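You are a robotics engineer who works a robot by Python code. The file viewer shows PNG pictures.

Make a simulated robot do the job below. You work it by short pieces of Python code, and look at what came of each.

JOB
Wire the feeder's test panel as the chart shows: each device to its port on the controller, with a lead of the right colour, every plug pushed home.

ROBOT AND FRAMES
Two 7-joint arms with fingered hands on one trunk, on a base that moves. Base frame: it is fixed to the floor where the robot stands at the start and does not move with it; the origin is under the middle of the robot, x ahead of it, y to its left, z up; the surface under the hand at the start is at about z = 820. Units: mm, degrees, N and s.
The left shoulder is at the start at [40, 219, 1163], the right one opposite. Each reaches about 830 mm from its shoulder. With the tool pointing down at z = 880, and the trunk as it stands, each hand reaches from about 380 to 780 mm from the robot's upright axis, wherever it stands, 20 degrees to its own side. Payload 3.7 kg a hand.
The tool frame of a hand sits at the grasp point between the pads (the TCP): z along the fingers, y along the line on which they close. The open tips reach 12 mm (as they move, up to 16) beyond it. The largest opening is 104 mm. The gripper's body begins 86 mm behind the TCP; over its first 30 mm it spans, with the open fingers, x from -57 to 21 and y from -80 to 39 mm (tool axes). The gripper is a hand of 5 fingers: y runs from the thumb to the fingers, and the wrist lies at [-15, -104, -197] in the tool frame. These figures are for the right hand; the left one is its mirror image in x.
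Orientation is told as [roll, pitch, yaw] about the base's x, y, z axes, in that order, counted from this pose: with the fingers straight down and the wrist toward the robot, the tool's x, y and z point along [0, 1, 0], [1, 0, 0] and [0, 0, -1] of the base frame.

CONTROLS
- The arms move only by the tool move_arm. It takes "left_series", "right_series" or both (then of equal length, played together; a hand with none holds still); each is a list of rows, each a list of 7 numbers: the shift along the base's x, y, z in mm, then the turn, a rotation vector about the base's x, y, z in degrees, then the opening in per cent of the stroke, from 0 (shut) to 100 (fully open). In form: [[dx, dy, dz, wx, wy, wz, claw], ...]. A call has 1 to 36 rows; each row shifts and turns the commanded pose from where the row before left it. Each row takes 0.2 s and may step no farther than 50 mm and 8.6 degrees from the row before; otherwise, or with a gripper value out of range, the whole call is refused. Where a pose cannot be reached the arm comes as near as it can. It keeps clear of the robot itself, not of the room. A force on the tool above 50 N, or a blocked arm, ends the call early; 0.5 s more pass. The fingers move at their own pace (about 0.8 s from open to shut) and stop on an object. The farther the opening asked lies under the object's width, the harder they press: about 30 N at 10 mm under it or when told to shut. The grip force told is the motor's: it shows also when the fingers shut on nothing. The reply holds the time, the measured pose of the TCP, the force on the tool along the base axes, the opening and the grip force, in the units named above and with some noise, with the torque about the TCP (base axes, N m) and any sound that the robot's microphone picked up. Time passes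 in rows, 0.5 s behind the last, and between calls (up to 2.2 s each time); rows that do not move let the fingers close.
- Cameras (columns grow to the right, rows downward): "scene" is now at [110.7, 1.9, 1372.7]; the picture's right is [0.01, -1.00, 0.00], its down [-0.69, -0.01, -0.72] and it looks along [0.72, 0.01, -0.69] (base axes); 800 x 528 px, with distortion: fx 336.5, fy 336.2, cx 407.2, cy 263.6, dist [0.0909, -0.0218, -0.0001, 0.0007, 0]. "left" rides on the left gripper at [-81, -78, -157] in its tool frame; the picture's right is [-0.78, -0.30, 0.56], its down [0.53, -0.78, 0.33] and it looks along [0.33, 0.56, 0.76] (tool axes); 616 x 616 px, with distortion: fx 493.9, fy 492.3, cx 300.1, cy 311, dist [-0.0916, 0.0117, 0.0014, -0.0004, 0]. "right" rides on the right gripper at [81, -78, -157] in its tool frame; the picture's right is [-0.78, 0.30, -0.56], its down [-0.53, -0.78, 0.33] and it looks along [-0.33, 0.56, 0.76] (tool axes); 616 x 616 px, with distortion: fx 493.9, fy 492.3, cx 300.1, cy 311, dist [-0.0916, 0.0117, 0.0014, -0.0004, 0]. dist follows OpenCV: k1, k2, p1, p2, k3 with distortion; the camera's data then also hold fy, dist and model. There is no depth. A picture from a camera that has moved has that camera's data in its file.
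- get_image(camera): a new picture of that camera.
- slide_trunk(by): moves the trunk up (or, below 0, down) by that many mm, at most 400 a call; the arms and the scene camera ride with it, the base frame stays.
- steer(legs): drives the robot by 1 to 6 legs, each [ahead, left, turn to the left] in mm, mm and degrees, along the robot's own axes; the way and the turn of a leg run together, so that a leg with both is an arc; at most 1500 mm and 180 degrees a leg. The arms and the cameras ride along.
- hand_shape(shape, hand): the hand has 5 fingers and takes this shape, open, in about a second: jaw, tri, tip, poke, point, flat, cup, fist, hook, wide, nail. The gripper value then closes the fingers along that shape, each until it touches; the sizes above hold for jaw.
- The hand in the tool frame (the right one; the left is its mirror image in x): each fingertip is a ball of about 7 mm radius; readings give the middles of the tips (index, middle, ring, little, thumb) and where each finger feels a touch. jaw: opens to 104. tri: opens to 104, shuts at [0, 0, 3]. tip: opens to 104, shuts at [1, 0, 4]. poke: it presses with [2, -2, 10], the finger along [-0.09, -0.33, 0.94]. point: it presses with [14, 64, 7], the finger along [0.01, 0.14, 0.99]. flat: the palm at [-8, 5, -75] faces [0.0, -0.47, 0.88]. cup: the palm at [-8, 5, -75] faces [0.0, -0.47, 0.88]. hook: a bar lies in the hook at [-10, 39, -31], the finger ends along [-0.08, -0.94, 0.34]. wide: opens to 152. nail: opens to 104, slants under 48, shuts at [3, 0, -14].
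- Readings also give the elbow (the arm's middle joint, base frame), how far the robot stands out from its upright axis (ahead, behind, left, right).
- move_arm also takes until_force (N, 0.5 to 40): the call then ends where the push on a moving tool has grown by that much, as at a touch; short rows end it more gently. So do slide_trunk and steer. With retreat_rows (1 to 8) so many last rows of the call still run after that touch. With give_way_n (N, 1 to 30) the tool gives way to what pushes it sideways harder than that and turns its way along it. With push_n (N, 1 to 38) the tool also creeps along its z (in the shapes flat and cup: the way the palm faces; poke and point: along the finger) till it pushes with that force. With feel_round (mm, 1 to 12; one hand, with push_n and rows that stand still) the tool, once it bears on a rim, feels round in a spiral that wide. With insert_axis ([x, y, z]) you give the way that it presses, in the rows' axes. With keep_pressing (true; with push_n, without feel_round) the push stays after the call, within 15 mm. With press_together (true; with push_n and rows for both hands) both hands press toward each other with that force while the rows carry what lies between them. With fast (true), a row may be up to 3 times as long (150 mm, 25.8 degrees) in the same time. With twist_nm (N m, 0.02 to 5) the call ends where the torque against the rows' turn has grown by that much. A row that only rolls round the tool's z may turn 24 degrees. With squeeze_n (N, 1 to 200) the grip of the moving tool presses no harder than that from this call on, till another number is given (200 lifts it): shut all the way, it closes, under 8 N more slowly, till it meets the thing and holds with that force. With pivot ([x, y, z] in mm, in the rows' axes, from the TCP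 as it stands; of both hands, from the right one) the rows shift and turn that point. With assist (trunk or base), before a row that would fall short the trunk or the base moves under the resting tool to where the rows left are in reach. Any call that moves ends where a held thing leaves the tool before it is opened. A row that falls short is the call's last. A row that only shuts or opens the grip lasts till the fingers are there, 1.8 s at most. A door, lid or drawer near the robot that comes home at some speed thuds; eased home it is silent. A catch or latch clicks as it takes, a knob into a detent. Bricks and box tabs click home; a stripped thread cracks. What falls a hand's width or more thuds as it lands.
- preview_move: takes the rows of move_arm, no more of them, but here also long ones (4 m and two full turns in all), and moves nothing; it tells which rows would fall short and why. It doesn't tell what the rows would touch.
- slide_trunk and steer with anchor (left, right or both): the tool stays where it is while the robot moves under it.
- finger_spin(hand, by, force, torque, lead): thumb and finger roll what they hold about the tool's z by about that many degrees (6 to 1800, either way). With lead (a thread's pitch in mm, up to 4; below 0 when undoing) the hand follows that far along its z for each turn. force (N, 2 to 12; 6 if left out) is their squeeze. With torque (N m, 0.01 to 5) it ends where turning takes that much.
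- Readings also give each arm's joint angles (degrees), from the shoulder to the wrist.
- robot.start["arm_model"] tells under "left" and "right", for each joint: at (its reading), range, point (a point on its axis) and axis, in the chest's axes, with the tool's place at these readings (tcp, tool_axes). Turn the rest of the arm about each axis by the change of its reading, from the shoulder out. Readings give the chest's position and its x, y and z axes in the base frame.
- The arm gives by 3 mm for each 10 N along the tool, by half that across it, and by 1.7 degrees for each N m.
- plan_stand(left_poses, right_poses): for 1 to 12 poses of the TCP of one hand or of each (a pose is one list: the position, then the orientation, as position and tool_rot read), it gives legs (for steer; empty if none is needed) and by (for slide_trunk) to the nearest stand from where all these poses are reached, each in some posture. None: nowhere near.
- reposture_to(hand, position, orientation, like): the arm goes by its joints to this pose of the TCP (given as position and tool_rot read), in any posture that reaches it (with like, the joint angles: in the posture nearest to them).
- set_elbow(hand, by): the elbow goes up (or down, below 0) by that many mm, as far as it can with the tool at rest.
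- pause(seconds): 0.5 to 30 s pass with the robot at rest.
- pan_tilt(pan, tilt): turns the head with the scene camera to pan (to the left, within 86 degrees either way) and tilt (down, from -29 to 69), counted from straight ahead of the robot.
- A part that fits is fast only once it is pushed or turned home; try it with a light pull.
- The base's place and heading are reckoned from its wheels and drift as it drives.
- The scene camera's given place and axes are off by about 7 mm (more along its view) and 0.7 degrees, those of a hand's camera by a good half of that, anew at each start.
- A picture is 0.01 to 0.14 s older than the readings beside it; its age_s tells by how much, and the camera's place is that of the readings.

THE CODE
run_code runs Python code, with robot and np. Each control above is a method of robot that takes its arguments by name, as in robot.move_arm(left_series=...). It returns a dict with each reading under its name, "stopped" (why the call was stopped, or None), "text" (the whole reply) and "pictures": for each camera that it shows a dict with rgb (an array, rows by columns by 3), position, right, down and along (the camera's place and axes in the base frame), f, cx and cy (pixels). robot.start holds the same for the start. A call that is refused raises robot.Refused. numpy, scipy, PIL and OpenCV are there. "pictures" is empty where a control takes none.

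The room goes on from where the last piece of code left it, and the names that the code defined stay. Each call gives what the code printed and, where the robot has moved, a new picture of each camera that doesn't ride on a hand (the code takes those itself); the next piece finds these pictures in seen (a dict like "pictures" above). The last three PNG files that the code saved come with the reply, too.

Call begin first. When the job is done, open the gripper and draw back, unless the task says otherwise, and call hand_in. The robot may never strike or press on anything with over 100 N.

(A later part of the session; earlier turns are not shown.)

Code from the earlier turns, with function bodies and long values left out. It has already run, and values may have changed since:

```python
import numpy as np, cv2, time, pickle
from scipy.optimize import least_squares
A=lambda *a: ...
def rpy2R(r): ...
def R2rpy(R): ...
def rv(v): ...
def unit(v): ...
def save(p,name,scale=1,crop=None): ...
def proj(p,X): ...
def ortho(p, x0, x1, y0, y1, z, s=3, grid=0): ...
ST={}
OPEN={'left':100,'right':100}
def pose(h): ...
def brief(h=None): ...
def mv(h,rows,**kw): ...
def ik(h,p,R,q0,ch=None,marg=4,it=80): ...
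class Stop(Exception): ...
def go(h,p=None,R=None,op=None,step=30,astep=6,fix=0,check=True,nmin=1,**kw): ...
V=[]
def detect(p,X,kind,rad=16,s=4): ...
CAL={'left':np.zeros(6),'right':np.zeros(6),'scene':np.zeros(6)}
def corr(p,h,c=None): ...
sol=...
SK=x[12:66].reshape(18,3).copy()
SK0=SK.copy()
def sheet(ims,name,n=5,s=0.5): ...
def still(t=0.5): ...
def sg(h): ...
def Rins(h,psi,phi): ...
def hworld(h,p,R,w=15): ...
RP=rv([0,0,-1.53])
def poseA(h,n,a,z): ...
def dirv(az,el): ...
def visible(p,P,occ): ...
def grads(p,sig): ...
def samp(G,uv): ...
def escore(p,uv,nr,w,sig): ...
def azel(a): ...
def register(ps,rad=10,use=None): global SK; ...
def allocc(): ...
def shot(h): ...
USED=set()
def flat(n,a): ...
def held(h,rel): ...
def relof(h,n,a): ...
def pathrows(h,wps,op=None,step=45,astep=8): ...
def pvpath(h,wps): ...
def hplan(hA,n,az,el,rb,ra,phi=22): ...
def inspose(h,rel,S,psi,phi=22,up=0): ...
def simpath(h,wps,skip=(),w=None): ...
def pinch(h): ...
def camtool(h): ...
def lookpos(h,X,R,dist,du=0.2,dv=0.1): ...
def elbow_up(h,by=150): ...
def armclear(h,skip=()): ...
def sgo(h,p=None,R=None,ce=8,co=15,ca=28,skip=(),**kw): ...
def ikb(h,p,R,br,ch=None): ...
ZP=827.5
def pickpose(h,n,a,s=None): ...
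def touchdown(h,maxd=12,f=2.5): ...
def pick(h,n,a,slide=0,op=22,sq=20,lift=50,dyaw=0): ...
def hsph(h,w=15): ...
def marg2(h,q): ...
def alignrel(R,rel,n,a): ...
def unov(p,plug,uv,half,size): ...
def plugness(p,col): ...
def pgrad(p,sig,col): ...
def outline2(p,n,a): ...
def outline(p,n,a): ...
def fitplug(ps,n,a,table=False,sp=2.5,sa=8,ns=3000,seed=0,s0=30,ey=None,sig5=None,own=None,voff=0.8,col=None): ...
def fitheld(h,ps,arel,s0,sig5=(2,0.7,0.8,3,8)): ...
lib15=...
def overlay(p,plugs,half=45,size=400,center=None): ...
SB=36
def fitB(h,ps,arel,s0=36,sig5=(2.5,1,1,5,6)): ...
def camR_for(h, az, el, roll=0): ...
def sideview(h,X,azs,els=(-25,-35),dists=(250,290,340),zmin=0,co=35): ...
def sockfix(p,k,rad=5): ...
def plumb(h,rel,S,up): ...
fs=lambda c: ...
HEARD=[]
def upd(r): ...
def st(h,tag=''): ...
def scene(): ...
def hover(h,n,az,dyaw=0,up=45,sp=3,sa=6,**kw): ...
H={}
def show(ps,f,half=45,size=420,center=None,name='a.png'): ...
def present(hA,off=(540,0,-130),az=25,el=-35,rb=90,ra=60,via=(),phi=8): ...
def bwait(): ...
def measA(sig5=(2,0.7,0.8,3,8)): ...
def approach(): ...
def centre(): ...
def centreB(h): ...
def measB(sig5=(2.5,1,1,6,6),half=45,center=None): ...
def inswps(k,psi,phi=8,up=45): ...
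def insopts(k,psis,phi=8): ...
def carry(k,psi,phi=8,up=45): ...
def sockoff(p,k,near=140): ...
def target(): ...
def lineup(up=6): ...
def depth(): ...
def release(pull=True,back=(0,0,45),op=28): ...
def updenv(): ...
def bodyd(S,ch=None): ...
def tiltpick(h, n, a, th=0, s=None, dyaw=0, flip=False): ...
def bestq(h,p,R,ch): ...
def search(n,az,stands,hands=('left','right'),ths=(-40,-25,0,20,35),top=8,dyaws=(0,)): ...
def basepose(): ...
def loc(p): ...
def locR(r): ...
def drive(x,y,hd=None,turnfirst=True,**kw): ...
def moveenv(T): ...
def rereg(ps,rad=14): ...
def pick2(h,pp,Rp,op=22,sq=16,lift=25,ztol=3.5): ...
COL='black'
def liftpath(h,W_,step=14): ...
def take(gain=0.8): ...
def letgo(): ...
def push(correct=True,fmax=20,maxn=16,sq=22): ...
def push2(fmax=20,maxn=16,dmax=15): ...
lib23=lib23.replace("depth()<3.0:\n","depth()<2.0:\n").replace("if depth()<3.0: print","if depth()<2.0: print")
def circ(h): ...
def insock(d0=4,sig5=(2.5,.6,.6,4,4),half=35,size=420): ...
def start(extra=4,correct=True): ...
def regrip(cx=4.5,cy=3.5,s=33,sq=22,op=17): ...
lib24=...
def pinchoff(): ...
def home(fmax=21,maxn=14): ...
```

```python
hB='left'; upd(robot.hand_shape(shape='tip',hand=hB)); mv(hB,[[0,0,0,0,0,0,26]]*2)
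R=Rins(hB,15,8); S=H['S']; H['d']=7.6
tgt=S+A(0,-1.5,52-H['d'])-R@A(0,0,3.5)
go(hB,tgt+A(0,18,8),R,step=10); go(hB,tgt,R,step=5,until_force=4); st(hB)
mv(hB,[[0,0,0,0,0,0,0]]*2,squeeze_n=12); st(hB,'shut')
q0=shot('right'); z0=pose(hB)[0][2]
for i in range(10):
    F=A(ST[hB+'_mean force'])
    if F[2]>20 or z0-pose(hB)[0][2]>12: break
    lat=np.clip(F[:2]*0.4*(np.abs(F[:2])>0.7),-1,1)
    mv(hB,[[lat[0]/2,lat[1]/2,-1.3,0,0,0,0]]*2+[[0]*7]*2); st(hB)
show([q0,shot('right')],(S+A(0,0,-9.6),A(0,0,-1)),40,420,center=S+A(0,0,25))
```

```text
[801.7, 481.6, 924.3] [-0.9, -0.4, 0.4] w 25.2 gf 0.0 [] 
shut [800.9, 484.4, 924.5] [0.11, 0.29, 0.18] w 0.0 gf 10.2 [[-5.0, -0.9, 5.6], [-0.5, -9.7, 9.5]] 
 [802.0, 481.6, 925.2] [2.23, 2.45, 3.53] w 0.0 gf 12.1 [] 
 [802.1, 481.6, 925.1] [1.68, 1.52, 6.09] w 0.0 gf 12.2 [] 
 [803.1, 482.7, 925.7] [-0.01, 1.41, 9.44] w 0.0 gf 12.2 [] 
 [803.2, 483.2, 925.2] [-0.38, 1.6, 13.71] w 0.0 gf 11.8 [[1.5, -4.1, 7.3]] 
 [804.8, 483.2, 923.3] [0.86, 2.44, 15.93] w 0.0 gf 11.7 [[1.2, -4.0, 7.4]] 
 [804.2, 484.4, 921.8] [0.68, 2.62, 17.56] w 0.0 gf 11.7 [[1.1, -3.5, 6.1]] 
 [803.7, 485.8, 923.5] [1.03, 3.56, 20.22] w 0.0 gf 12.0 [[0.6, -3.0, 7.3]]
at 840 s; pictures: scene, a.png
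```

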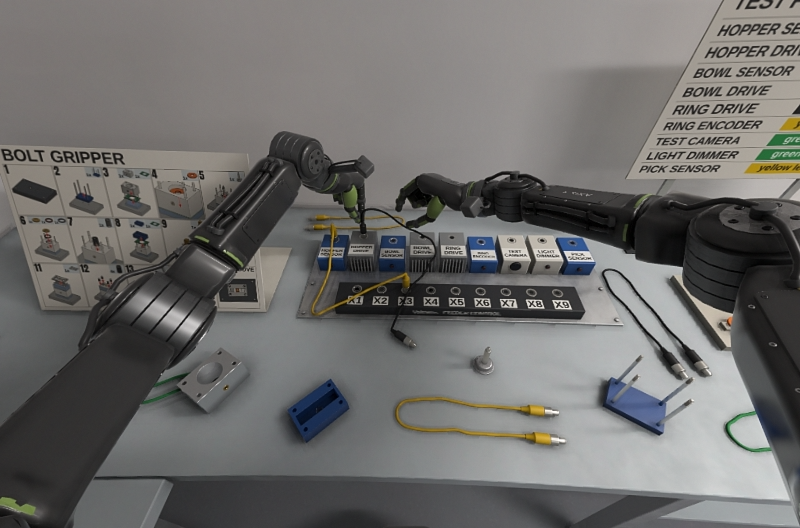

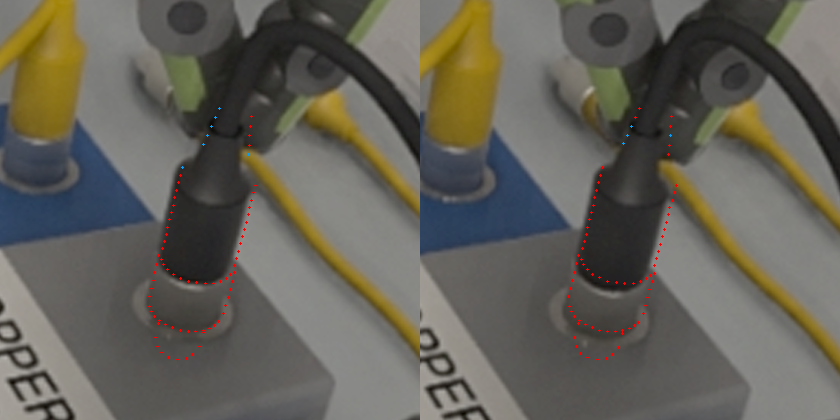

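```python
mv(hB,[[0,1,3,0,0,0,0]]*6); mv(hB,[[0,0,0,0,0,0,24]]); p,R=pose(hB); go(hB,p+A(0,20,40),step=8,until_force=3); st(hB)
sgo(hB,A(680,560,1080),rpy2R((0,0,-10)))
KCOL={0:'yellow',1:'black',2:'yellow',3:'black',4:'black',5:'yellow',6:'green',7:'green',8:'yellow',9:'black',10:'black',11:'yellow',12:'yellow',13:'yellow',14:'green',15:'black',16:'yellow',17:'green'}
def seatcheck(ps,ks,size=300,half=32):
    ims=[]
    for k in ks:
        o=[sockoff(p,k,220)[0] for p in ps]; o=[x for x in o if x is not None]; S=SK[k]+(np.mean(o,0) if o else 0)
        f=fitplug(ps,S+A(0,0,-9.5),A(0,0,-1),s0=5,sig5=(2,.5,.5,3,3),col=KCOL[k]); print(k,'depth %.1f'%(S[2]-f[0][2]),(f[0]-S)[:2],f[1],round(f[2],2))
        ims+=[overlay(p,[f[:2]],half,size,center=S+A(0,0,18)) for p in ps]
    sheet(ims,'a.png',min(4,len(ims)),1)
q1=shot('right')
R=camR_for('right',60,-14,0); q=lookpos('right',SK[1]+A(0,30,10),R,250,dv=0.3); print(q,simpath('right',[(q,R)]))
sgo('right',q,R); still(); q2=shot('right')
seatcheck([q1,q2],[0,1],380)
```

```text
[802.5, 512.7, 964.3] [-0.5, 0.6, -0.1] w 25.7 gf 0.0 [] 
[812.25 468.31 944.27] ((np.float64(8.428729335292363), 'plug1'), (np.float64(105.44353063857852), 'dev'), np.float64(160.05410558827643))
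Traceback (most recent call last):
  File "code123", line 14, in <module>
    sgo('right',q,R); still(); q2=shot('right')
    ~~~^^^^^^^^^^^^^
Stop: preview 3 rows: short: row 2, 3 (row 2: joint 4 at its end (1 is at the shoulder); short by 9.0 mm and 2.0 degrees; no clear posture reaches the
at 846 s; pictures: scene
```

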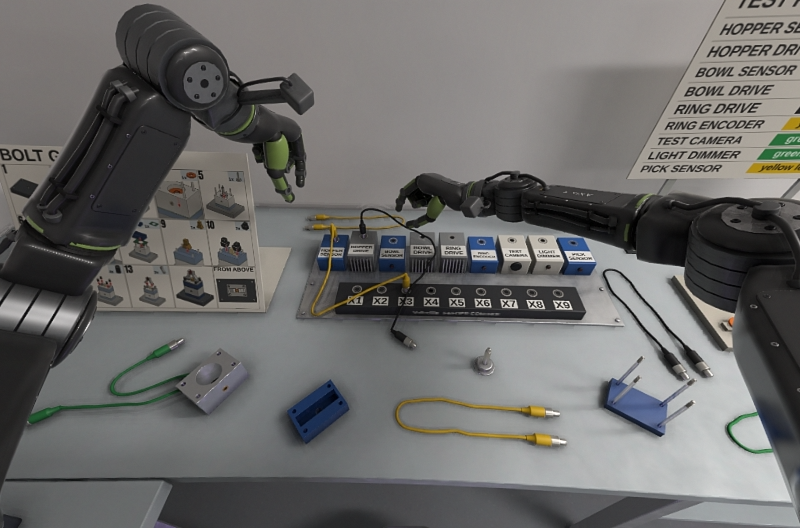

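```python
pR,RR=pose('right'); sgo('right',pR+A(-60,-130,60))
sideview('left',SK[1]+A(0,20,15),[-10,0,-25],els=(-20,-28),dists=(290,340),zmin=925)
q2=shot('left'); seatcheck([q1,q2],[0,1],380)
```

```text
view 290 -10 -20 25
0 depth 9.8 [-0.04  0.03] [ 0.05  0.01 -1.  ] 0.61
1 depth 9.8 [0.09 0.06] [ 0.06 -0.   -1.  ] 0.79
at 850 s; pictures: scene, a.png
```

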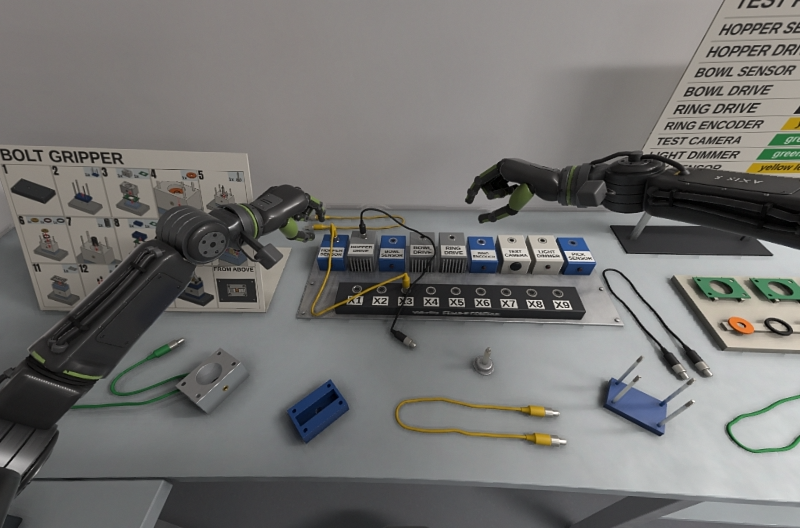

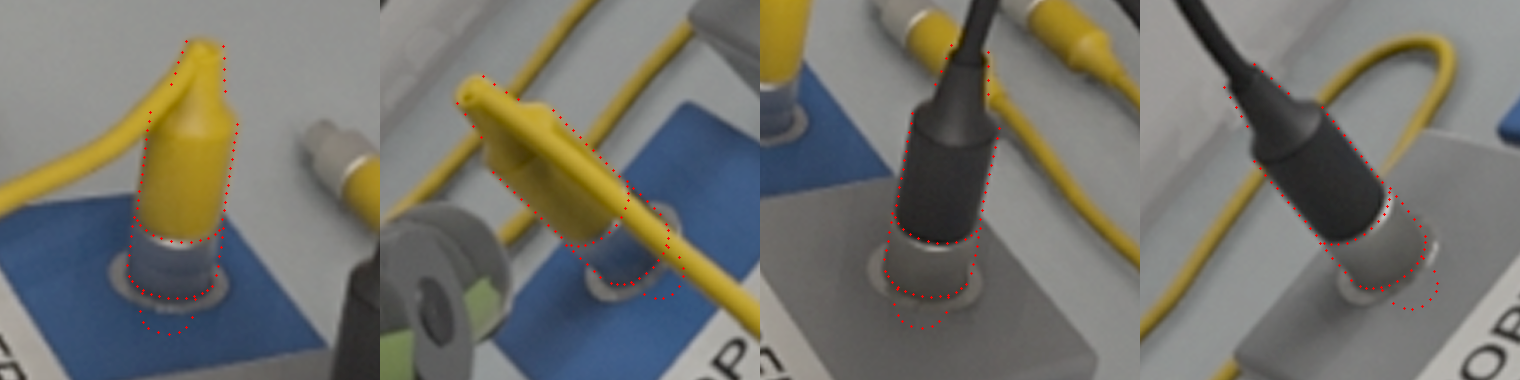

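```python
lib25=r'''
def park(h,shape=None):
    p,R=pose(h)
    if p[2]<1020: sgo(h,A(p[0]-20,p[1],1040),ce=-5,skip=('table',))
    sgo(h,loc((430,-270*sg(h),1120)),locR((-8*sg(h),-5,40*sg(h))))
    if shape and ST[h+'_shape']!=shape:
        upd(robot.hand_shape(shape=shape,hand=h))
    if shape: mv(h,[[0,0,0,0,0,0,22 if shape=='tip' else 30]])
def look(x0,x1,y0,y1,s=2.5,name='b.png'):
    sc=scene(); save(ortho(sc,x0,x1,y0,y1,ZP,s,20),name); return sc
def release(back=(0,0,45),op=28):
    hB=H['hB']; Z=[0]*7; F=A(ST.get(hB+'_mean force',ST[hB+'_wrist_force']))
    n=int(np.clip((F[2]-5)*0.6,0,8))
    if n: mv(hB,[[0,0,1,0,0,0,0]]*n)
    mv(hB,[[0,0,0,0,0,0,op]]*2)
    p,R=pose(hB); go(hB,p+A(back),step=8,until_force=3); st(hB,'away'); still()
    USED.add(H['k']); updenv()
    insock(d0=9.5,sig5=(2,.6,.6,3,3),half=38,size=380)
'''
open('lib25.py','w').write(lib25); exec(lib25)
park('left','tri'); park('right','tip'); look(480,700,280,520)
```

```text
Traceback (most recent call last):
  File "code125", line 22, in <module>
    park('left','tri'); park('right','tip'); look(480,700,280,520)
                        ~~~~^^^^^^^^^^^^^^^
Stop: preview 6 rows: short: row 6 (row 6: joint 3, 7 at its end (1 is at the shoulder); short by 36.0 mm and 7.0 degrees; another posture of the arm
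at 857 s; pictures: scene
```

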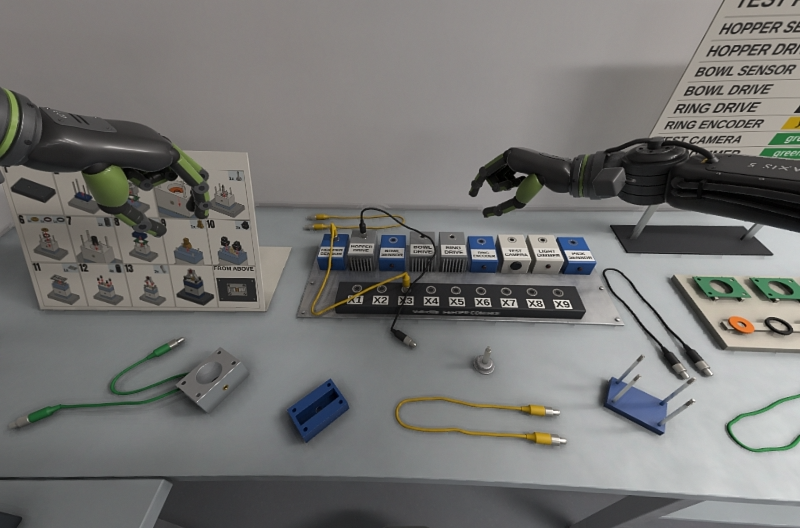

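```python
brief()
lib25+=r'''
def natural(h,p=None,r=None):
    p=loc((450,-230*sg(h),1120)) if p is None else A(p); R=locR((-8*sg(h),-5,40*sg(h))) if r is None else rpy2R(r)
    q,e=ik(h,p,R,A(110,65,-90,115,100,-65,20)); assert e<1
    upd(robot.reposture_to(hand=h,position=[float(v) for v in p],orientation=[float(v) for v in R2rpy(R)],like=[float(v) for v in q])); brief(h)
'''
open('lib25.py','w').write(lib25); exec(lib25)
p,R=pose('right'); sgo('right',p+A(-70,-40,90))
natural('right'); mv('right',[[0,0,0,0,0,0,22]])
look(480,700,280,520)
```

```text
left p [549.2, 659.0, 1118.9] rot [8.1, -5.4, -40.2] F [0.1, -0.3, 0.0] w 30.9 gf 0.0 q [65, 65, -27, 118, 87, -89, 4] stop None
right p [695.6, 255.6, 1042.1] rot [25.0, -31.0, 38.2] F [0.5, 0.6, 0.6] w 26.7 gf 0.0 q [108, 50, -122, 88, 6, 26, 112] stop None
right p [567.8, 156.7, 1120.7] rot [-8.0, -4.7, 39.9] F [0.8, -0.6, -0.1] w 26.7 gf 0.0 q [111, 68, -85, 118, 93, -68, 11] stop None
at 862 s; pictures: scene, b.png
```

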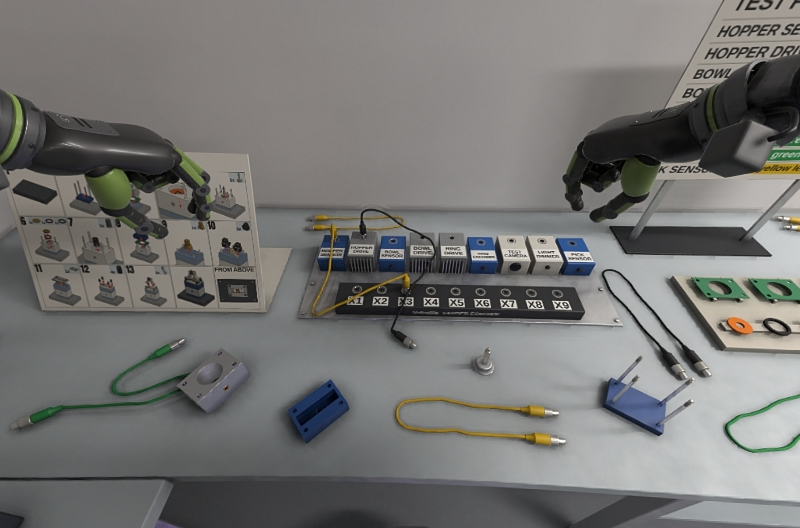

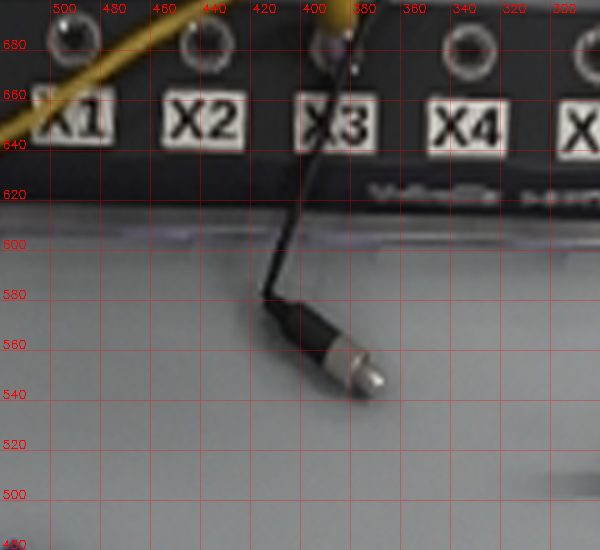

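```python
def hover(h,n,az,dyaw=0,up=45,sp=3,sa=6,minsc=0.45,**kw):
    n=A(n[0],n[1],ZP); a=dirv(az,0); pp,Rp=pickpose(h,n,a); Rp=rv([0,0,dyaw])@Rp
    if pose(h)[0][2]>pp[2]+up+60: sgo(h,A(pp[0],pp[1],pp[2]+up+90),Rp,op=22,**kw)
    sgo(h,pp+A(0,0,up),Rp,op=22,step=20,**kw); still()
    p=shot(h); f=fitplug([p],n,a,table=True,sp=sp,sa=sa); print('plug',f[0],azel(f[1]),round(f[2],2))
    save(overlay(p,[f[:2]],60,360),'h.png')
    if f[2]<minsc: raise Stop('poor fit')
    return f[:2]
PL=hover('right',(546,368),-127)
pick('right',*PL,sq=20)
present('right')
approach()
```

```text
plug [541.61 369.8  827.5 ] [-125.1    0. ] 0.44
Traceback (most recent call last):
  File "code127", line 10, in <module>
    PL=hover('right',(546,368),-127)
  File "code127", line 8, in hover
    if f[2]<minsc: raise Stop('poor fit')
                   ^^^^^^^^^^^^^^^^^^^^^^
Stop: poor fit
at 868 s; pictures: scene, h.png
```

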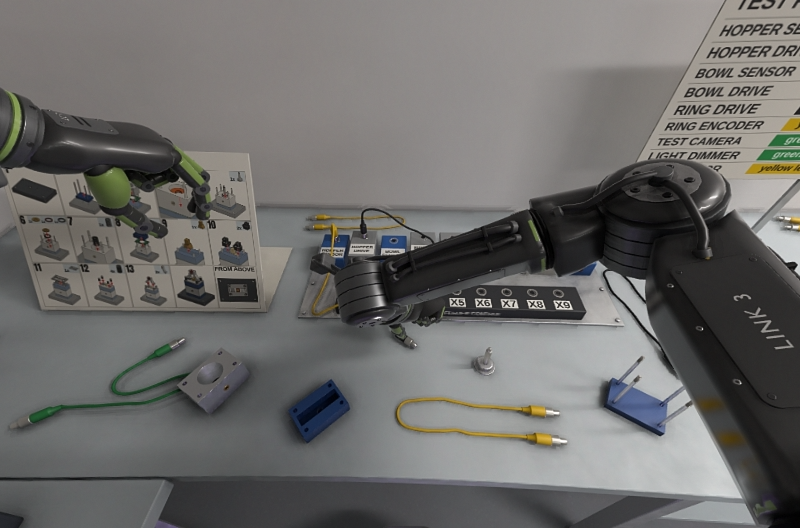

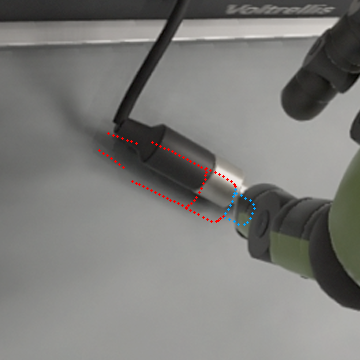

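```python
p=shot('right'); sc=scene(); ims=[]
f=fitplug([p],A(546,368,ZP),dirv(-127,0),table=True,sp=5,sa=8,ns=8000); print(f[0],azel(f[1]),f[2]); ims.append(overlay(p,[f[:2]],50,360))
f=fitplug([p,sc],A(546,368,ZP),dirv(-127,-3),s0=11,sig5=(4,4,0.7,6,6),ns=8000,own='right'); print(f[0],azel(f[1]),f[2]); ims+=[overlay(p,[f[:2]],50,360),overlay(sc,[f[:2]],50,360)]
sheet(ims,'a.png',3,1)
```

```text
[541.62 369.75 827.5 ] [-124.8    0. ] 0.4753556324194087
[539.96 369.98 828.32] [-127.2    2.8] 0.45572014477168055
at 868 s; pictures: a.png
```

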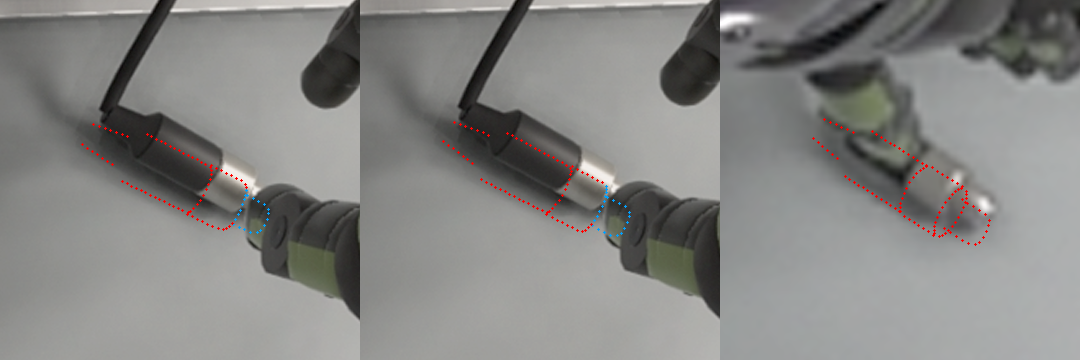

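```python
lib15=lib15.replace("return np.clip(1-(np.log(Vv+0.02)-np.log(0.14))/np.log(2.8),0,1)","return np.clip(1-(np.log(Vv+0.01)-np.log(p.get('vb',0.1)+0.01)-0.15)/np.log(2.0),0,1)")
lib15=lib15.replace("    e2=np.cross(a,e1); G=A(sp","""    if col=='black':
        for p in ps:
            uv=proj(p,n-a*36); r=int(max(3,9*p['f']/np.linalg.norm(n-p['position']))); u,v=int(uv[0]),int(uv[1]); w=p['rgb'][max(0,v-r):max(1,v+r),max(0,u-r):max(1,u+r)].max(2)
            p['vb']=np.percentile(w,20)/255 if w.size else 0.1
            for k in [k for k in p if str(k).startswith('pblack')]: p.pop(k)
    e2=np.cross(a,e1); G=A(sp""").replace("enumerate([3.0,2.0,1.3,0.9])","enumerate([3.0,2.0,1.3,0.9] if col!='black' else [2.0,1.5,1.1,0.9])")
open('lib15.py','w').write(lib15); _c=COL; exec(lib15); COL=_c; ims=[]
f=fitplug([p],A(546,368,ZP),dirv(-127,0),table=True,sp=3,sa=6); print(f[0],azel(f[1]),f[2],p['vb']); ims.append(overlay(p,[f[:2]],50,360))
f2=fitplug([p,sc],A(546,368,ZP),dirv(-127,-3),s0=11,sig5=(4,4,0.7,6,6),ns=8000,own='right'); print(f2[0],azel(f2[1]),f2[2]); ims+=[overlay(p,[f2[:2]],50,360),overlay(sc,[f2[:2]],50,360)]
sheet(ims,'a.png',3,1)
```

```text
[545.57 365.57 827.5 ] [-127.3    0. ] 0.6095615561707566 0.0784313725490196
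[539.78 370.19 828.21] [-127.3    2.5] 0.38976589113254717
at 868 s; pictures: a.png
```

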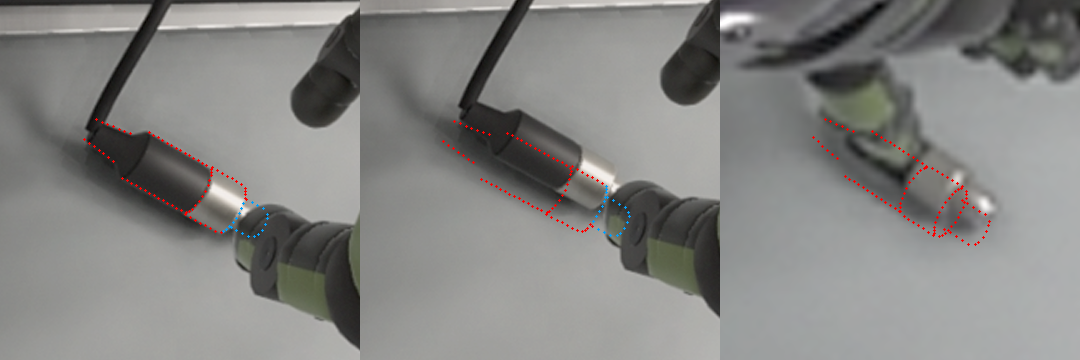

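```python
lib15=lib15.replace("def fitplug(ps,n,a,table=False,","def fitcore(ps,n,a,sigs=None,table=False,").replace("enumerate([3.0,2.0,1.3,0.9] if col!='black' else [2.0,1.5,1.1,0.9])","enumerate(sigs)")
lib15+=r'''
def fitplug(ps,n,a,**kw):
    best=None
    for sigs,sd in (([3.0,2.0,1.3,0.9],0),([1.3,1.1,0.9,0.9],1)):
        k=dict(kw); k['seed']=sd; k.setdefault('ns',3000 if sd==0 else 5000)
        f=fitcore(ps,n,a,sigs=sigs,**k)
        if best is None or f[2]>best[0][2]: best=(f,[p['off'] for p in ps])
    for p,o in zip(ps,best[1]): p['off']=o
    return best[0]
'''
open('lib15.py','w').write(lib15); _c=COL; exec(lib15); COL=_c
PL=f[:2]
pick('right',*PL,sq=20)
present('right')
approach()
```

```text
touch True 832.4 [[2.8, 19.8, 12.6], None, None, None, None]
right p [556.4, 381.2, 832.2] rot [-0.1, 0.4, -37.3] F [-0.3, 0.1, 1.4] w 6.1 gf 19.9 q [89, 4, -114, 99, 59, -93, 138] stop None
[[0.8, 5.6, 5.2], None, None, None, [-0.3, -7.8, 2.6]]
right p [557.1, 381.4, 881.6] rot [-0.1, 0.4, -37.3] F [-0.4, 0.0, 0.8] w 6.1 gf 20.0 q [94, 6, -109, 102, 64, -97, 136] stop None
[[0.8, 6.2, 3.8], None, None, None, [0.0, -8.0, 3.0]]
inA [-15.74  -0.62   2.93] [-1.    0.01 -0.04] 0.57 off [0.41 0.09 0.44] inB [-58.94   0.25  39.94] [0.18 0.01 0.98]
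inA [-16.04  -1.47   2.91] [-1.   -0.01 -0.06] 0.56 off [ 0.13  0.11 -0.14] inB [-1.07  0.95  5.48] [0.15 0.03 0.99]
at 889 s; pictures: scene, a.png
```

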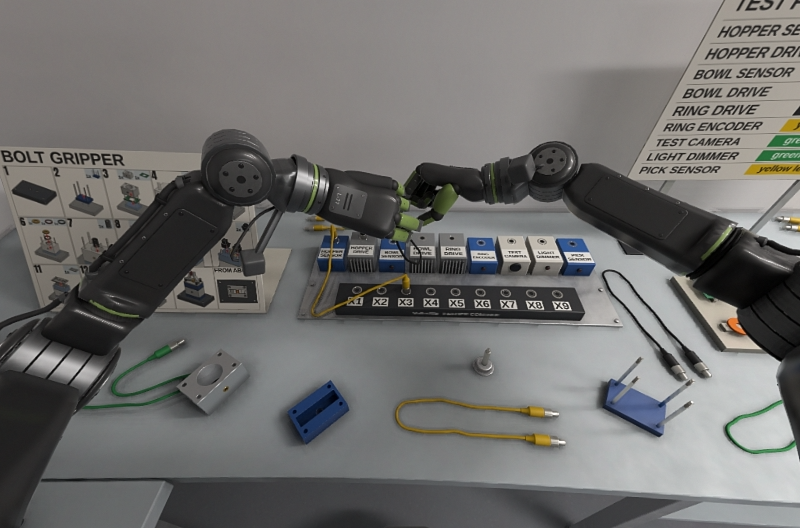

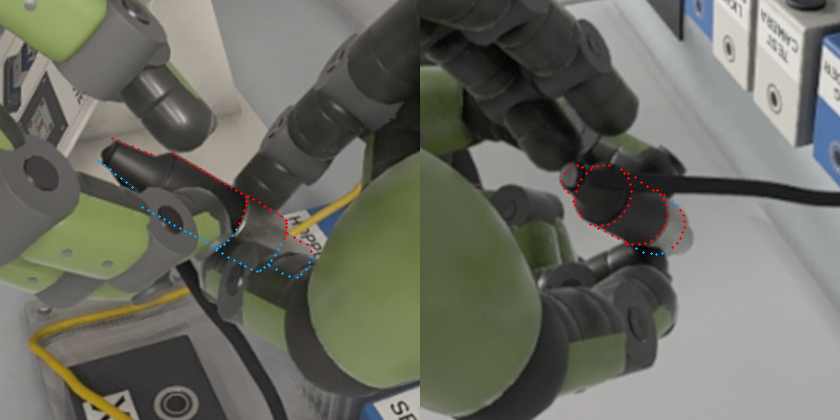

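```python
lib23=lib23.replace("A(-0.4*sg(hB),0.5,3.9))*gain","A(0.8*sg(hB),0.3,3.9))*gain"); open('lib23.py','w').write(lib23); exec(lib23)
take()
insopts(9,[15,45,70,90])
```

```text
6% [625.9, 402.8, 1054.5] [1.03, 0.57, 0.19] w 8.7 gf 6.4 [[-7.1, 8.1, 3.5], [4.7, 6.1, 5.7], [-2.2, -5.4, 2.7]] 
    [[-9.4, 12.0, 4.1], [9.4, 8.4, 1.7], [0.5, -10.9, 2.1]]
2.5% [625.8, 402.7, 1054.6] [1.35, 0.53, 0.65] w 6.2 gf 10.4 [[-8.1, 8.6, 4.6], [5.5, 3.7, 5.9], [-1.9, -5.4, 3.0]] 
    [[-9.4, 12.0, 4.1], [8.9, 7.0, 2.0], [0.6, -9.3, 2.4]]
alone [625.3, 401.7, 1053.4] [0.5, -0.4, -0.6] w 7.4 gf 10.3 [[-7.5, 8.0, 4.1], [5.3, 5.0, 4.2], [-0.6, -5.5, 4.0]] 
    [[-9.4, 12.0, 4.1], [8.8, 8.4, 2.4], [0.6, -9.3, 2.4]]
inB [ 6.6   2.12 42.76] [0.2  0.03 0.98] 0.55 off [ 0.18 -0.25 -0.22]
15 hand 47 table arm 59 alu other 105 ok
45 hand 47 table arm 83 alu other 105 ok
70 hand 34 card arm 64 card other 105 ok
90 hand 23 card arm 47 card other 106 ok
at 898 s; pictures: scene, a.png
```

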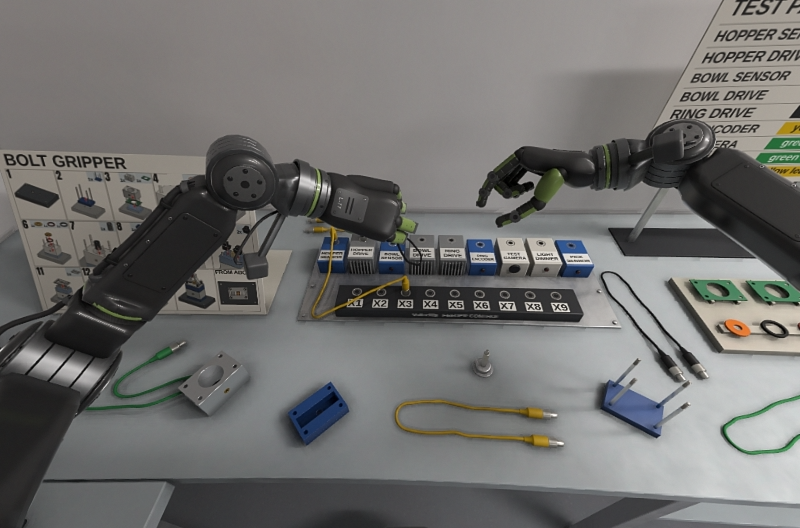

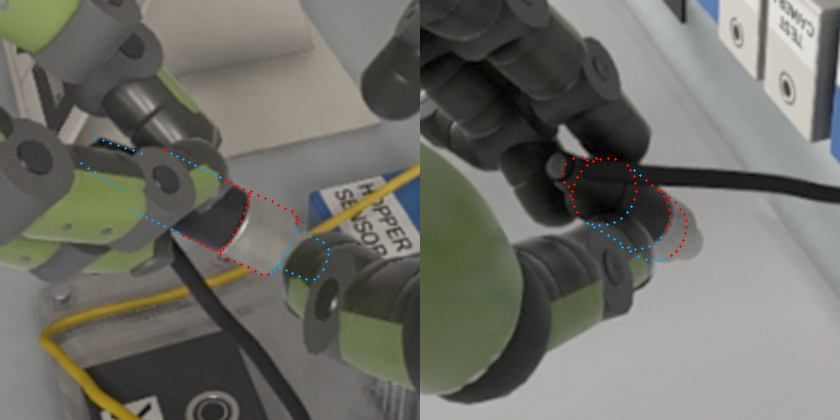

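```python
carry(9,20,up=55)
sideview('right',SK[9]+A(0,0,30),[50,35,65],zmin=925,dists=(290,340,400))
measB(half=60,center=SK[9]+A(0,0,35))
lineup()
```

```text
carried [660.7, 488.4, 952.6] [0.3, -0.5, 1.0] w 5.2 gf 5.5 [[-7.7, 8.1, 4.1], [3.8, 5.1, 5.1], [-2.3, -5.0, 3.4]] 
view 290 50 -25 -25
inB [ 3.65 -0.08 40.91] [ 0.14 -0.07  0.99] 0.47 off [-0.27 -0.46 -1.11]
sock A [-0.96 -0.35  0.  ] 1 B [ 0.01 -0.29  0.  ] 1
inB [-0.38  0.56 39.87] [ 0.07 -0.06  1.  ] 0.4 off [-0.27 -0.42 -1.04]
sock A [-1.01 -0.46  0.  ] 1 B None 0
nose-sock [ 0.34 -4.19  7.06] axis [-0.02 -0.07 -1.  ]
 [660.2, 488.5, 901.0] [0.23, -0.26, -0.02] w 5.2 gf 6.0 [[-8.3, 8.4, 3.8], [4.1, 4.6, 5.4], [-2.6, -4.3, 2.8]]
at 910 s; pictures: scene, a.png
```

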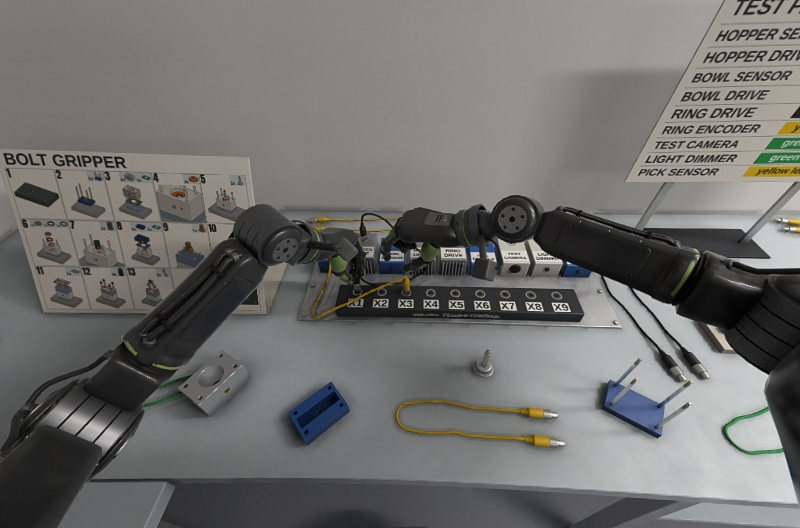

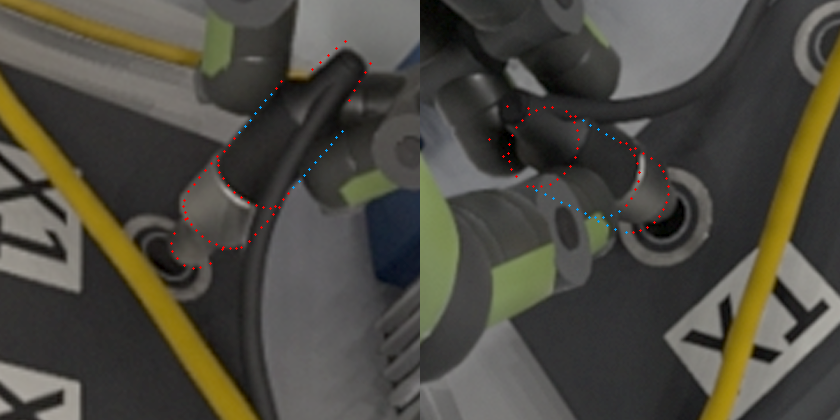

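```python
lineup(up=5)
sheet([overlay(p,[H['f'][:2]],28,480,center=H['S']+A(0,0,15)) for p in H['ps']],'a.png',2,1)
```

```text
sock A [-1.01 -0.46  0.  ] 1 B None 0
inB [ 0.51 -0.97 40.38] [ 0.07 -0.07  0.99] 0.39 off [ 0.48 -0.68 -0.44]
sock A [-1.   -0.43  0.  ] 1 B None 0
nose-sock [-0.22  0.28  4.74] axis [ 0.    0.01 -1.  ]
 [658.7, 488.5, 899.7] [0.41, -0.08, -0.08] w 5.2 gf 6.4 [[-8.0, 7.5, 3.7], [4.3, 4.5, 4.9], [-2.4, -5.3, 3.4]]
at 911 s; pictures: scene, a.png
```

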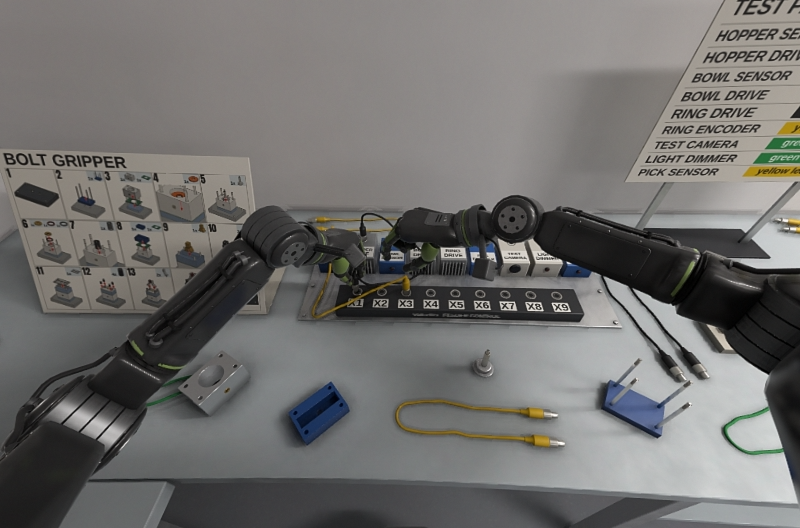

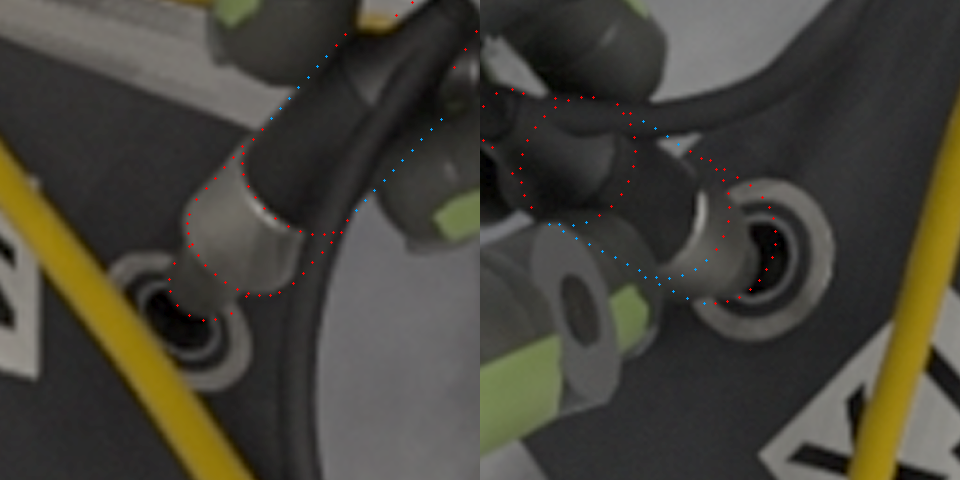

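```python
lib15=lib15.replace("P,uv,nr,w,C=outline2(p,n0,a0); k=visible(p,P,p.get('occ'));","P,uv,nr,w,C=outline2(p,n0,a0); k=visible(p,P,p.get('occ')); s_=(n0-P)@a0; w=w*np.where(s_>PRO['s2']+0.5,BW[col],1.6 if col=='black' else 1.2);")
lib15=lib15.replace("COL='yellow'","COL='yellow'; BW={'black':0.35,'yellow':0.8,'green':0.8}")
open('lib15.py','w').write(lib15); _c=COL; exec(lib15); COL=_c
ps=H['ps']; p,R=pose('left'); a=R@unit(A(.13,-.04,1)); c=p+R@centreB('left')
f=fitplug(ps,c+a*37,a,s0=37,ey=R[:,1],sig5=(2,1,1,5,5),own='left'); print(relof('left',*f[:2]),f[2],ps[0]['off'],f[0]-H['S'],f[1])
sheet([overlay(p,[f[:2]],28,480,center=H['S']+A(0,0,15)) for p in ps],'a.png',2,1)
```

```text
(array([-0.12, -2.36, 40.93]), array([ 0.06, -0.1 ,  0.99])) 0.40903575003213943 [ 0.99 -0.61  0.36] [-1.72  0.14  4.14] [-0.03  0.   -1.  ]
at 911 s; pictures: a.png
```

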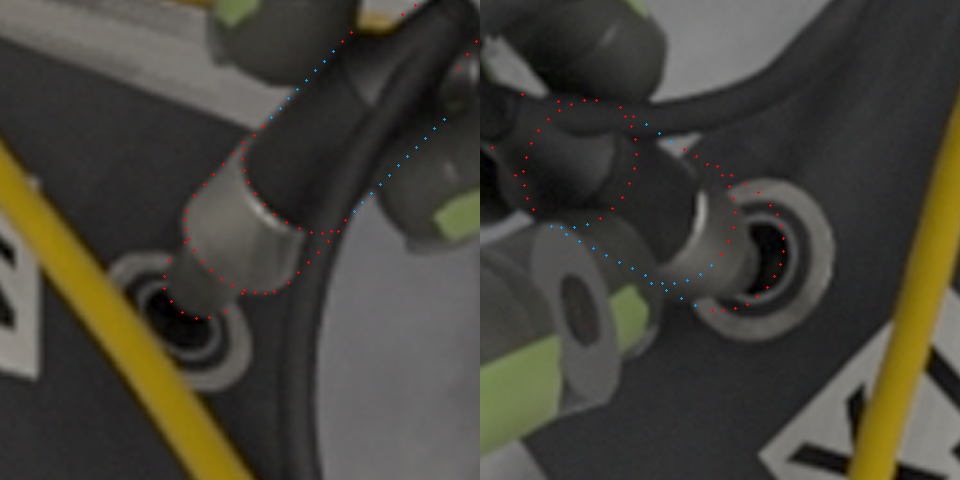

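```python
for p in ps: print(p['h'],[(k,)+sockfix(p,k,7) for k in (9,10,12)],p['tcp'])
for i in range(3):
    still(); q=shot('left'); print(ST['left_position'],q['position'],sockfix(q,9,7),sockfix(q,10,7))
```

```text
right [(9, array([-0.69, -0.  ,  0.  ]), 0.45), (10, array([-1.  , -0.43,  0.  ]), 0.86), (12, None, 0)] [648.1 400.2 952.5]
left [(9, array([1.68, 1.19, 0.  ]), 0.68), (10, array([1.8 , 0.97, 0.  ]), 0.4), (12, array([1.86, 0.61, 0.  ]), 0.94)] [658.7 488.5 899.7]
[658.7, 488.5, 899.7] [ 551.49  453.03 1059.65] (array([1.67, 1.15, 0.  ]), 0.66) (array([1.8 , 0.93, 0.  ]), 0.4)
[658.7, 488.6, 899.7] [ 551.49  453.13 1059.55] (array([1.64, 1.23, 0.  ]), 0.67) (array([1.78, 1.  , 0.  ]), 0.41)
[658.7, 488.6, 899.7] [ 551.49  453.13 1059.55] (array([1.65, 1.24, 0.  ]), 0.67) (array([1.8 , 1.01, 0.  ]), 0.41)
at 913 s; pictures: scene
```

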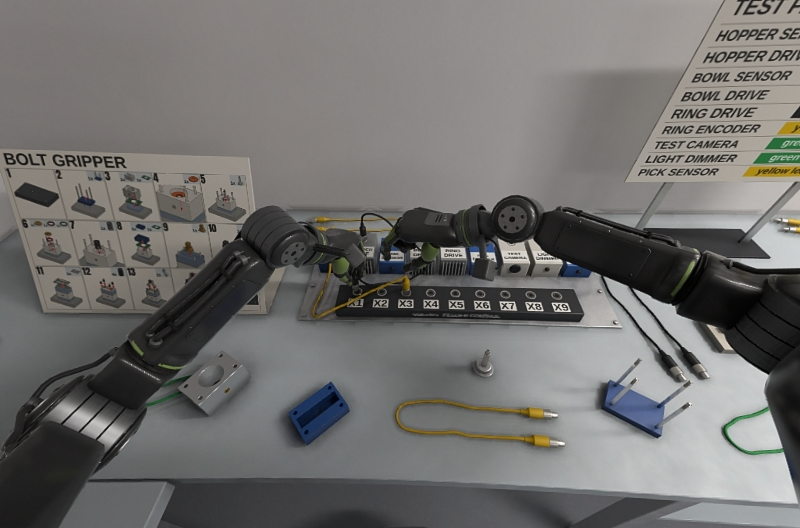

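```python
dv=sol.x[66:].reshape(-1,6); VC=[corr(p,p['h'],CAL[p['h']]+dv[i]) for i,p in enumerate(V)]
LBL={}; ims=[]
for k in range(18):
    hx,hy,ox=(13,19,-27) if k>=9 else (13,24,-37)
    C=SK0[k]+RP@A(ox,0,0); best=None
    for p in VC:
        occ=hworld(p['h'],p['tcp'],p['R'],31)[:27]; occ[:,3]+=4
        P=C+A([[i*hx,j*hy,0] for i in(-1,0,1) for j in(-1,0,1)]); uv=proj(p,P)
        if uv.min()<5 or uv.max()>610 or not visible(p,P,occ).all() or ((P-p['position'])@p['along']).min()<50: continue
        v=p['position']-C; sc=v[2]/np.linalg.norm(v)**2
        if best is None or sc>best[0]: best=(sc,p)
    im=ortho(best[1],C[0]-hx,C[0]+hx,C[1]-hy,C[1]+hy,C[2],3)[:6*hx,:6*hy]; ims.append(im)
    LBL[k]=(im.astype(np.float32).mean(2),hx,hy,ox)
sheet(ims,'b.png',9,1)
pickle.dump(dict(CAL=CAL,SK0=SK0,LBL=LBL),open('cal.pkl','wb'))
lib26=r'''
def labeloff(p,k,rad=6):
    t,hx,hy,ox=LBL[k]; d=SK[9]-SK[17]; ang=np.degrees(np.arctan2(-d[0],d[1])); C=SK[k]+rv([0,0,ang])@A(ox,0,0)
    uv=proj(p,C); Hh,Ww=p['rgb'].shape[:2]
    if not(10<uv[0]<Ww-10 and 10<uv[1]<Hh-10) or (C-p['position'])@p['along']<50: return None,0
    im=ortho(p,C[0]-hx-rad,C[0]+hx+rad,C[1]-hy-rad,C[1]+hy+rad,C[2],3).astype(np.float32).mean(2)
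    c=cv2.matchTemplate(im,t,cv2.TM_CCOEFF_NORMED); i,j=np.unravel_index(c.argmax(),c.shape)
    if i in(0,c.shape[0]-1) or j in(0,c.shape[1]-1): return None,0
    sub=lambda a,b,cc: 0.5*(a-cc)/(a-2*b+cc)
    return A(rad-(i+sub(*c[i-1:i+2,j]))/3,rad-(j+sub(*c[i,j-1:j+2]))/3,0),float(c[i,j])
def feats(p,ks,rad=6):
    out=[]
    for j in ks:
        if j not in USED:
            uv,sc,Y=detect(p,SK[j],'dev' if j<9 else 'port',rad)
            if sc>(0.85 if j<9 else 0.62): out.append((j,Y-SK[j],sc))
        o,sc=labeloff(p,j,rad)
        if sc>0.66: out.append((j,o,sc))
    return out
def sockoff(p,k,near=150):
    F=feats(p,[j for j in range(18) if np.linalg.norm(SK[j]-SK[k])<=near])
    if not F: return None,0
    D=A([f[1] for f in F]); w=A([f[2]**4/(40+np.linalg.norm(SK[f[0]]-SK[k]))**2 for f in F]); m=np.median(D,0); keep=np.linalg.norm(D-m,axis=1)<1.6
    if not keep.any(): keep=w==w.max()
    return np.average(D[keep],0,w[keep]),int(keep.sum())
def rshot(h,k):
    p=shot(h); o,n=sockoff(p,k); p['o']=o if n else np.zeros(3); p['n']=n; p['position']=p['position']-p['o']; p['occ']=p['occ']-np.r_[p['o'],0]; return p
def measS(sig5=(2.5,1.3,1.3,4,4),half=36,size=420):
    hA,hB,k=H['hA'],H['hB'],H['k']; ps=[rshot(hA,k),rshot(hB,k)]; p,R=pose(hB); oB=ps[1]['o']; a=R@H['aB']; c=p+R@centreB(hB)-oB
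    f=fitplug(ps,c+a*H.get('s',SB),a,s0=H.get('s',SB),ey=R[:,1],sig5=sig5,own=hB,voff=0.3 if ps[0]['n'] and ps[1]['n'] else 1.0)
    H['relB']=relof(hB,f[0]+oB,f[1]); H['aB']=H['relB'][1]; H['ps']=ps; H['S']=SK[k]+oB; H['f']=(f[0]+oB,f[1]); H['err']=f[0]-SK[k]
    print('reg',ps[0]['o'][:2],ps[0]['n'],oB[:2],ps[1]['n'],'inB',*H['relB'],round(f[2],2),'nose-sock',H['err'],'axis',f[1]); show(ps,f,half,size,center=SK[k]+A(0,0,max(15,H['err'][2]+10)))
def lineup(up=5):
    hB=H['hB']; p,R=alignrel(pose(hB)[1],H['relB'],H['S']+A(0,0,up),A(0,0,-1))
    go(hB,p,R,step=8,until_force=4)
    if ST['stopped']: print('lineup stopped',ST['stopped'])
    still(); measS(); st(hB)
def insock(d0=4,sig5=(2.5,.4,.4,4,4),half=35,size=400):
    k=H['k']; ps=[rshot(H['hA'],k),rshot(H['hB'],k)]
    f=fitplug(ps,SK[k]+A(0,0,-d0),A(0,0,-1),s0=d0,sig5=sig5); H['ps']=ps; H['d']=SK[k][2]-f[0][2]; H['ax']=f[1]
    if ps[1]['n']: H['S']=SK[k]+ps[1]['o']
    print('in socket: depth %.1f'%H['d'],'axis',f[1],round(f[2],2),ps[0]['n'],ps[1]['n']); show(ps,f,half,size,center=SK[k]+A(0,0,22))
def seatcheck(ps,ks,size=300,half=32,ncol=4):
    ims=[]
    for k in ks:
        qs=[]
        for p in ps:
            o,n=sockoff(p,k,160); q={a:b for a,b in p.items()}
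            if n: q['position']=p['position']-o; qs.append(q)
        f=fitplug(qs,SK[k]+A(0,0,-9.3),A(0,0,-1),s0=5,sig5=(2,.3,.3,3,3),col=KCOL[k]); print(k,'depth %.1f'%(SK[k][2]-f[0][2]),f[1],round(f[2],2),len(qs))
        ims+=[overlay(p,[f[:2]],half,size,center=SK[k]+A(0,0,18)) for p in qs]
    sheet(ims,'a.png',min(ncol,len(ims)),1)
def register(ps,rad=10,use=None):
    global SK
    F=[f for p in ps for f in feats(p,range(18),rad) if f[2]>0.72]
    if len(F)<4: print('register: too few',len(F)); return None
    src=np.array([f[0] for f in F]); dst=SK[src]+A([f[1] for f in F]); c=SK[src].mean(0)
    f=lambda x: np.r_[(((SK[src]-c)@rv([0,0,x[2]]).T+c+A(x[0],x[1],0))-dst)[:,:2].ravel(),x[2]*0.5]
    d=np.median(dst-SK[src],0); s=least_squares(f,[d[0],d[1],0],loss='cauchy',f_scale=0.5); x=s.x
    print('reg',len(src),x,'res',np.median(np.abs(s.fun)).round(2),np.abs(s.fun).max().round(2))
    T=lambda P: (P-c)@rv([0,0,x[2]]).T+c+A(x[0],x[1],0)
    SK=T(SK); return T
'''
open('lib26.py','w').write(lib26); exec(lib26)
H['aB']=unit(A(.13,-.05,1)); measS(half=28,size=480)
```

```text
reg [-0.9  -0.27] 5 [1.66 1.17] 4 inB [ 5.49  1.39 41.21] [ 0.12 -0.07  0.99] 0.42 nose-sock [0.92 3.64 3.75] axis [ 0.02  0.06 -1.  ]
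at 913 s; pictures: b.png, a.png
```

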